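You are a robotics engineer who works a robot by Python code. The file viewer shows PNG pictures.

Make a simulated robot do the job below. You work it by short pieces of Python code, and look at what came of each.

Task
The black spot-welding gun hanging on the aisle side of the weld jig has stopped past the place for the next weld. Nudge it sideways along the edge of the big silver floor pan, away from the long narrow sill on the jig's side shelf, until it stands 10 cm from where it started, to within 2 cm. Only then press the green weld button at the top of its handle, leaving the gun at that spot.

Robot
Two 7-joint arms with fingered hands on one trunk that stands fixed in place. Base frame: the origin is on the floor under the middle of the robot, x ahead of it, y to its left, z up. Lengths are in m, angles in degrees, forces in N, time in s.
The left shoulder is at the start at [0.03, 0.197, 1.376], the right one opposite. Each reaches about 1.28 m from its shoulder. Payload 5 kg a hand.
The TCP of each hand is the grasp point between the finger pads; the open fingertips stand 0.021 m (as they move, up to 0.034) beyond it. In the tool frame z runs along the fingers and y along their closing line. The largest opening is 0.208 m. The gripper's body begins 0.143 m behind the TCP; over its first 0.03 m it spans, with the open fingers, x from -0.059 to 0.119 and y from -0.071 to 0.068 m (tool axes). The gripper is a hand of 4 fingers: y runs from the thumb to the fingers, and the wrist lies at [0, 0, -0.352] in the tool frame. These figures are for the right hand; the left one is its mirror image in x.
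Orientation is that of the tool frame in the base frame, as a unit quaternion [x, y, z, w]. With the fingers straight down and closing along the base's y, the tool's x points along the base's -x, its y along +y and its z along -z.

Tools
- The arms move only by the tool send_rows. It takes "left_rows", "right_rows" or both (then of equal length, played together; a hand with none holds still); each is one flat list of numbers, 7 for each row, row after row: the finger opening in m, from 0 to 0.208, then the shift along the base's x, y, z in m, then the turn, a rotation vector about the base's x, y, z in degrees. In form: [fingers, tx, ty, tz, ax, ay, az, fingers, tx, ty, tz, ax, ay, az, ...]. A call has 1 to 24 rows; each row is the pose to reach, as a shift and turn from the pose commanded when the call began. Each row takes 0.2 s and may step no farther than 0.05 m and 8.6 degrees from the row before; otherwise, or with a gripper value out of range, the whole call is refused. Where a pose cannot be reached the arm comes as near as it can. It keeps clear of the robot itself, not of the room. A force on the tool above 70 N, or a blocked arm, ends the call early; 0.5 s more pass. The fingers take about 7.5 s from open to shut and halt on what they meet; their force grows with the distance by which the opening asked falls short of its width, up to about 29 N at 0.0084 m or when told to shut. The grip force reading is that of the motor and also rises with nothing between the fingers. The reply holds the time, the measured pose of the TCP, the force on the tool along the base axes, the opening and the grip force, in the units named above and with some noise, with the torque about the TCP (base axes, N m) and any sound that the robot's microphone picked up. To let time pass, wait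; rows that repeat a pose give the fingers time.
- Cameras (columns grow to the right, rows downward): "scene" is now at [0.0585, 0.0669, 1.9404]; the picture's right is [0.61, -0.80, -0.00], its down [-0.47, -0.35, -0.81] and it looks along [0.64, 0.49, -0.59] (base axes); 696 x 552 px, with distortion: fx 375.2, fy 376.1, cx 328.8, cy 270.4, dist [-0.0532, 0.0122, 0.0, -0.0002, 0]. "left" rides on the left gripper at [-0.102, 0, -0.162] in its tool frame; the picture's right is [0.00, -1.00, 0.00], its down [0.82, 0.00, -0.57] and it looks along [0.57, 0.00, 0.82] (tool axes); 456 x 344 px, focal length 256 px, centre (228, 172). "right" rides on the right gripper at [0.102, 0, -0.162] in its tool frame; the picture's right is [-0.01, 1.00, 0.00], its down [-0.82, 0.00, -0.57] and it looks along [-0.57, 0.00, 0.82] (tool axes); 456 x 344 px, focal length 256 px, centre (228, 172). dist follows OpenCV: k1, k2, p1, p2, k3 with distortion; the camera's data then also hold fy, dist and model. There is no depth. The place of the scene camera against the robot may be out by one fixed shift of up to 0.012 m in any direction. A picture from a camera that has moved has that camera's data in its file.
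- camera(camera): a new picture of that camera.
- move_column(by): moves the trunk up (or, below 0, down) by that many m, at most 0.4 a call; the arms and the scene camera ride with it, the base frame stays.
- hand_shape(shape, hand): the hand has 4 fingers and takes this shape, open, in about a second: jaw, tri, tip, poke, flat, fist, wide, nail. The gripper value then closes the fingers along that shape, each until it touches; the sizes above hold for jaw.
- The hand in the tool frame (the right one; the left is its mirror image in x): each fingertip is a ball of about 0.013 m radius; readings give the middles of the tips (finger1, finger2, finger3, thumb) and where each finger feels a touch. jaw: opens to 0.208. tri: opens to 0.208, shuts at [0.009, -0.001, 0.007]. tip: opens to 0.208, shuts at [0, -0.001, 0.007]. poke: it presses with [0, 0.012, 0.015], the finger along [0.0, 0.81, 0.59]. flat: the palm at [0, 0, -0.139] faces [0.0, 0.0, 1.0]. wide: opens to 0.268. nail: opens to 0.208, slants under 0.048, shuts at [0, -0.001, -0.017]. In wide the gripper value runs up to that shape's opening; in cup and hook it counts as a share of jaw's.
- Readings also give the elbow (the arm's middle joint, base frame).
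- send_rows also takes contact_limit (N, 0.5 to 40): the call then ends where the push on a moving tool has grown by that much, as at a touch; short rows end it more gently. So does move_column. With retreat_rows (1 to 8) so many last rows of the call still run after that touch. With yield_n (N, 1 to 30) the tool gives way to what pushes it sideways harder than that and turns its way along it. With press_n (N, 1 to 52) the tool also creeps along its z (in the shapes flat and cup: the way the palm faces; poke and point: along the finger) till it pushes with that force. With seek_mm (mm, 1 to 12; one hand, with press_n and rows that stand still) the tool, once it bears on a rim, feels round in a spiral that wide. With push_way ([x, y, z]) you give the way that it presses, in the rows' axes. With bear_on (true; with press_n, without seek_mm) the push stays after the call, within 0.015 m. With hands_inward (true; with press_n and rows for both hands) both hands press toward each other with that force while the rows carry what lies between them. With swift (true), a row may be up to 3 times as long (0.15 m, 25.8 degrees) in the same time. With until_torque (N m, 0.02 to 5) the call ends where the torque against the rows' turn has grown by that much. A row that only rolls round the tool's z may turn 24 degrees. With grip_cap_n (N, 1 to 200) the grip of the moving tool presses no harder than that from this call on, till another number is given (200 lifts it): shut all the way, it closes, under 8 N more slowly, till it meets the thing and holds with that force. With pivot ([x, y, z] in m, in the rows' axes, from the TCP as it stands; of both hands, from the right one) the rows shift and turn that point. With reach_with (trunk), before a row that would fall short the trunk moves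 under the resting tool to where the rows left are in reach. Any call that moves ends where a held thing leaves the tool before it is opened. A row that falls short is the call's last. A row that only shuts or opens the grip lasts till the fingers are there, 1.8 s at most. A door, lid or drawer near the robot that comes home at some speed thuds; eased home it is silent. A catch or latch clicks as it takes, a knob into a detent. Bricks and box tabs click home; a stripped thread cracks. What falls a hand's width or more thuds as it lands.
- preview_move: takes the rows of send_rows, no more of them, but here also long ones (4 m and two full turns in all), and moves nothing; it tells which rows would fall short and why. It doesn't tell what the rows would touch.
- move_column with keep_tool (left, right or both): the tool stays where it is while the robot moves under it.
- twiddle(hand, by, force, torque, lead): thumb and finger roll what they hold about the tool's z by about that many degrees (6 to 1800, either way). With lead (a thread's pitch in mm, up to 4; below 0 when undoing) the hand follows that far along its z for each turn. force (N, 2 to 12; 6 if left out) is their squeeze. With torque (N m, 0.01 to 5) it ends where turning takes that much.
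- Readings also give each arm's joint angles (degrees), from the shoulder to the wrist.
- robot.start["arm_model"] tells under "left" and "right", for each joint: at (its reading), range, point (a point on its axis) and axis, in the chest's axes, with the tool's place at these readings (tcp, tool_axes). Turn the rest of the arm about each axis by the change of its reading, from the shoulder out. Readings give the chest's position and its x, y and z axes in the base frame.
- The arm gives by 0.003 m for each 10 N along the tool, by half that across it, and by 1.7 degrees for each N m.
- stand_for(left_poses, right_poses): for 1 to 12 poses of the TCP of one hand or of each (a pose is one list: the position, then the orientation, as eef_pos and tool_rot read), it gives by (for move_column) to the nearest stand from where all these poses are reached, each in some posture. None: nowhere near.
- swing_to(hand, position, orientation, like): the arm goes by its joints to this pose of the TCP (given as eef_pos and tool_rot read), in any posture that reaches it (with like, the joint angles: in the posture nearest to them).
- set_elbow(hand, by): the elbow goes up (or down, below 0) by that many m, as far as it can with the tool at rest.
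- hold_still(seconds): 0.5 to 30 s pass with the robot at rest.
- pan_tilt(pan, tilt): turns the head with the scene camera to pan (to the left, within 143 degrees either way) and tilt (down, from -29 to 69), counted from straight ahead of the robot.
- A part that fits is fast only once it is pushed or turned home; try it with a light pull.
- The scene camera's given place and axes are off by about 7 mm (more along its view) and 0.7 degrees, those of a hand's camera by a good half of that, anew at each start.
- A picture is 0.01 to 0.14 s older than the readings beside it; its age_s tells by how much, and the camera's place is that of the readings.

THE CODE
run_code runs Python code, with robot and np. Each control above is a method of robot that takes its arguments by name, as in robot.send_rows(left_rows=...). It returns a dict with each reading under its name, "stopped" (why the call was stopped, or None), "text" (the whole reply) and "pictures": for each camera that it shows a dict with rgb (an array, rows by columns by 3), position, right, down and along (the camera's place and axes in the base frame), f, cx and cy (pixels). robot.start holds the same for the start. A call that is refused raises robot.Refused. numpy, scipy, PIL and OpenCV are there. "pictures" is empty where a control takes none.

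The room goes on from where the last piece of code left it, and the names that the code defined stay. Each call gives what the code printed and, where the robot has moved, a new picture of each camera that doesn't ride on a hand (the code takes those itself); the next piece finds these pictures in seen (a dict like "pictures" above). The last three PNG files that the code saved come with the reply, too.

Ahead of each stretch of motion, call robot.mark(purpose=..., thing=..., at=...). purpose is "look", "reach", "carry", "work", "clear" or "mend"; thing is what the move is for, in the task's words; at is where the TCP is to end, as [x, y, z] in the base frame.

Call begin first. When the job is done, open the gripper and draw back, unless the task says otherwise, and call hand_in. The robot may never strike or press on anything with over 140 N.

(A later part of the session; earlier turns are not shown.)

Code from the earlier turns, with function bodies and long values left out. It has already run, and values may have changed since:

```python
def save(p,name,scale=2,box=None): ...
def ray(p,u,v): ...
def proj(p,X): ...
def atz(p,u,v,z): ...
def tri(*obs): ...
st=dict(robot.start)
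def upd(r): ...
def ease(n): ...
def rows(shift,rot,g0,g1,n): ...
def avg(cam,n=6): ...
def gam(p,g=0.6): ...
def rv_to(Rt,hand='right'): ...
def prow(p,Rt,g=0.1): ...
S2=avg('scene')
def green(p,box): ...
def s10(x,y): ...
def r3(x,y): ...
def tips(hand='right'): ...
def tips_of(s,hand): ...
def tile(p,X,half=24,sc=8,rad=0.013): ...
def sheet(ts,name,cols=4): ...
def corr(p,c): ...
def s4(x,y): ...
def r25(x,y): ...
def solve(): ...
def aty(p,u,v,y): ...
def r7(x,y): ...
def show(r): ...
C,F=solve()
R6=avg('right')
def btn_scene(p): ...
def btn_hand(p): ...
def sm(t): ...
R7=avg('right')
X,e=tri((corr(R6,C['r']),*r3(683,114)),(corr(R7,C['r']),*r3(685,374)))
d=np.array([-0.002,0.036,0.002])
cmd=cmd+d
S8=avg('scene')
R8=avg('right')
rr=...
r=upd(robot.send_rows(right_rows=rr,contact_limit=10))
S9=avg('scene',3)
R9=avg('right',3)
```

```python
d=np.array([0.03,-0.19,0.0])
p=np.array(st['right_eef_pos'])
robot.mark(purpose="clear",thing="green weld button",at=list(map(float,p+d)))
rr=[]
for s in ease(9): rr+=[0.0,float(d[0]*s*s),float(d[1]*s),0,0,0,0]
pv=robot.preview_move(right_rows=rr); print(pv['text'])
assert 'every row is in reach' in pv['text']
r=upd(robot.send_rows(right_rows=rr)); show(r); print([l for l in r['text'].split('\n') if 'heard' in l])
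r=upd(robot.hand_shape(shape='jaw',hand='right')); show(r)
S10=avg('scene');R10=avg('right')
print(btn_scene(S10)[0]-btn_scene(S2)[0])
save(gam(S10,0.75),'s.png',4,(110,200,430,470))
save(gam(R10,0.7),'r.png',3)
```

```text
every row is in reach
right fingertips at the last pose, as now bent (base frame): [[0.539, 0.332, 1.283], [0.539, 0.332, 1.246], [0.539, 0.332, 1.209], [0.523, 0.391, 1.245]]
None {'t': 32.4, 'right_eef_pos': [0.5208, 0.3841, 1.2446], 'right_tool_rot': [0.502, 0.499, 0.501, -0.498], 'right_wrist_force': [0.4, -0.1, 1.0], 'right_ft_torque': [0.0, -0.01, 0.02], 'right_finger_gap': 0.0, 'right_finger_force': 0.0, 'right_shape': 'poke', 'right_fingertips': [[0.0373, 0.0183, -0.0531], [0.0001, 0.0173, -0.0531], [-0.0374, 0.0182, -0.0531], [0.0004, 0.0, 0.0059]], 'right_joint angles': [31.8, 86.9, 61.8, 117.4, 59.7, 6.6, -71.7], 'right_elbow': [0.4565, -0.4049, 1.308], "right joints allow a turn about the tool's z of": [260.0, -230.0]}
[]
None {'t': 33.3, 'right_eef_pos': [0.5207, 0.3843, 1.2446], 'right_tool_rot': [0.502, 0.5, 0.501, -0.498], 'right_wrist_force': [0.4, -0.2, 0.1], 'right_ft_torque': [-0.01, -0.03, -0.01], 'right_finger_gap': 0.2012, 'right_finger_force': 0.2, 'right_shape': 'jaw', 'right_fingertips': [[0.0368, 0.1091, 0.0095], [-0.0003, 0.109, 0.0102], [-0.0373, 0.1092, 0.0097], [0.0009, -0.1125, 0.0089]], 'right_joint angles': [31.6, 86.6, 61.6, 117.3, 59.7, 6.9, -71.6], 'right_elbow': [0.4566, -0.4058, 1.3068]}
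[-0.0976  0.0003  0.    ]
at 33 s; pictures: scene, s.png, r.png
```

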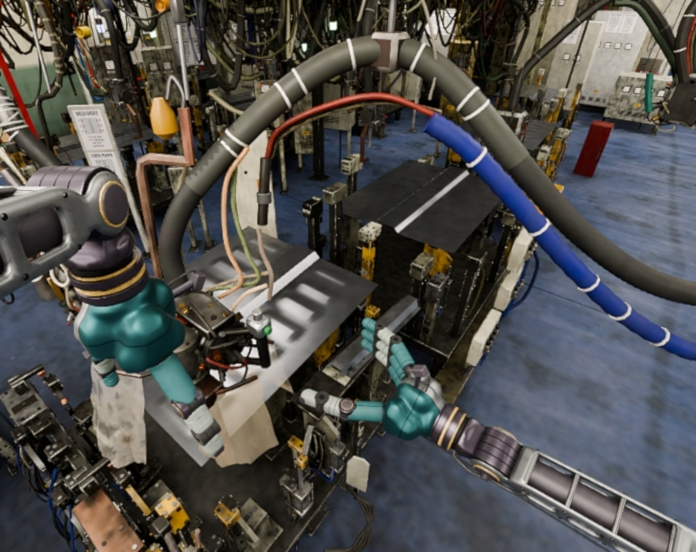

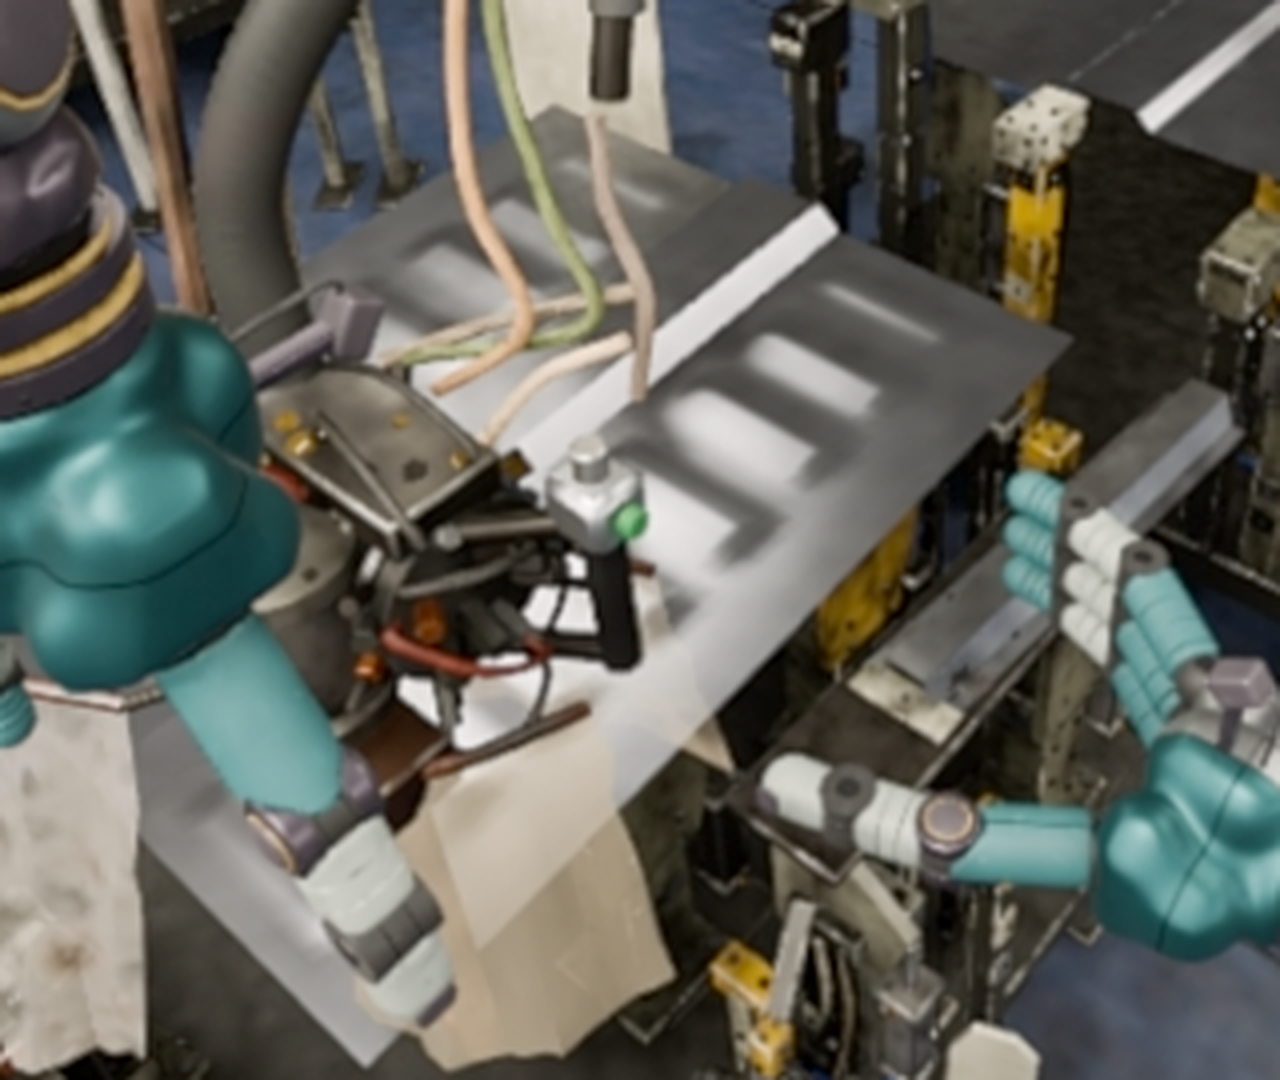

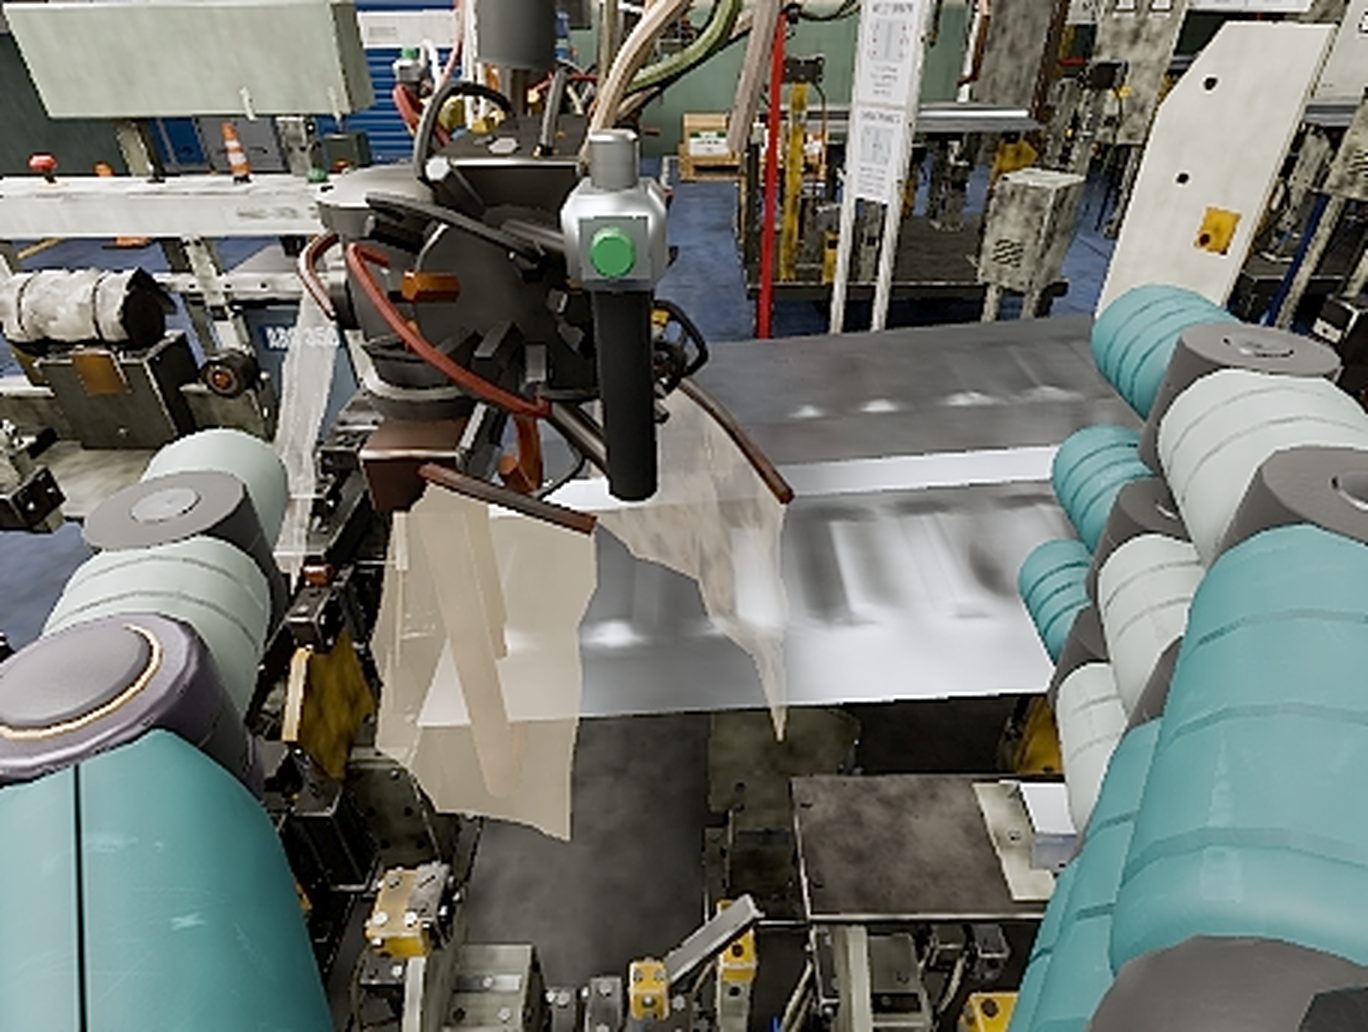

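Request:
hand_in()

```text
Handed in.
```

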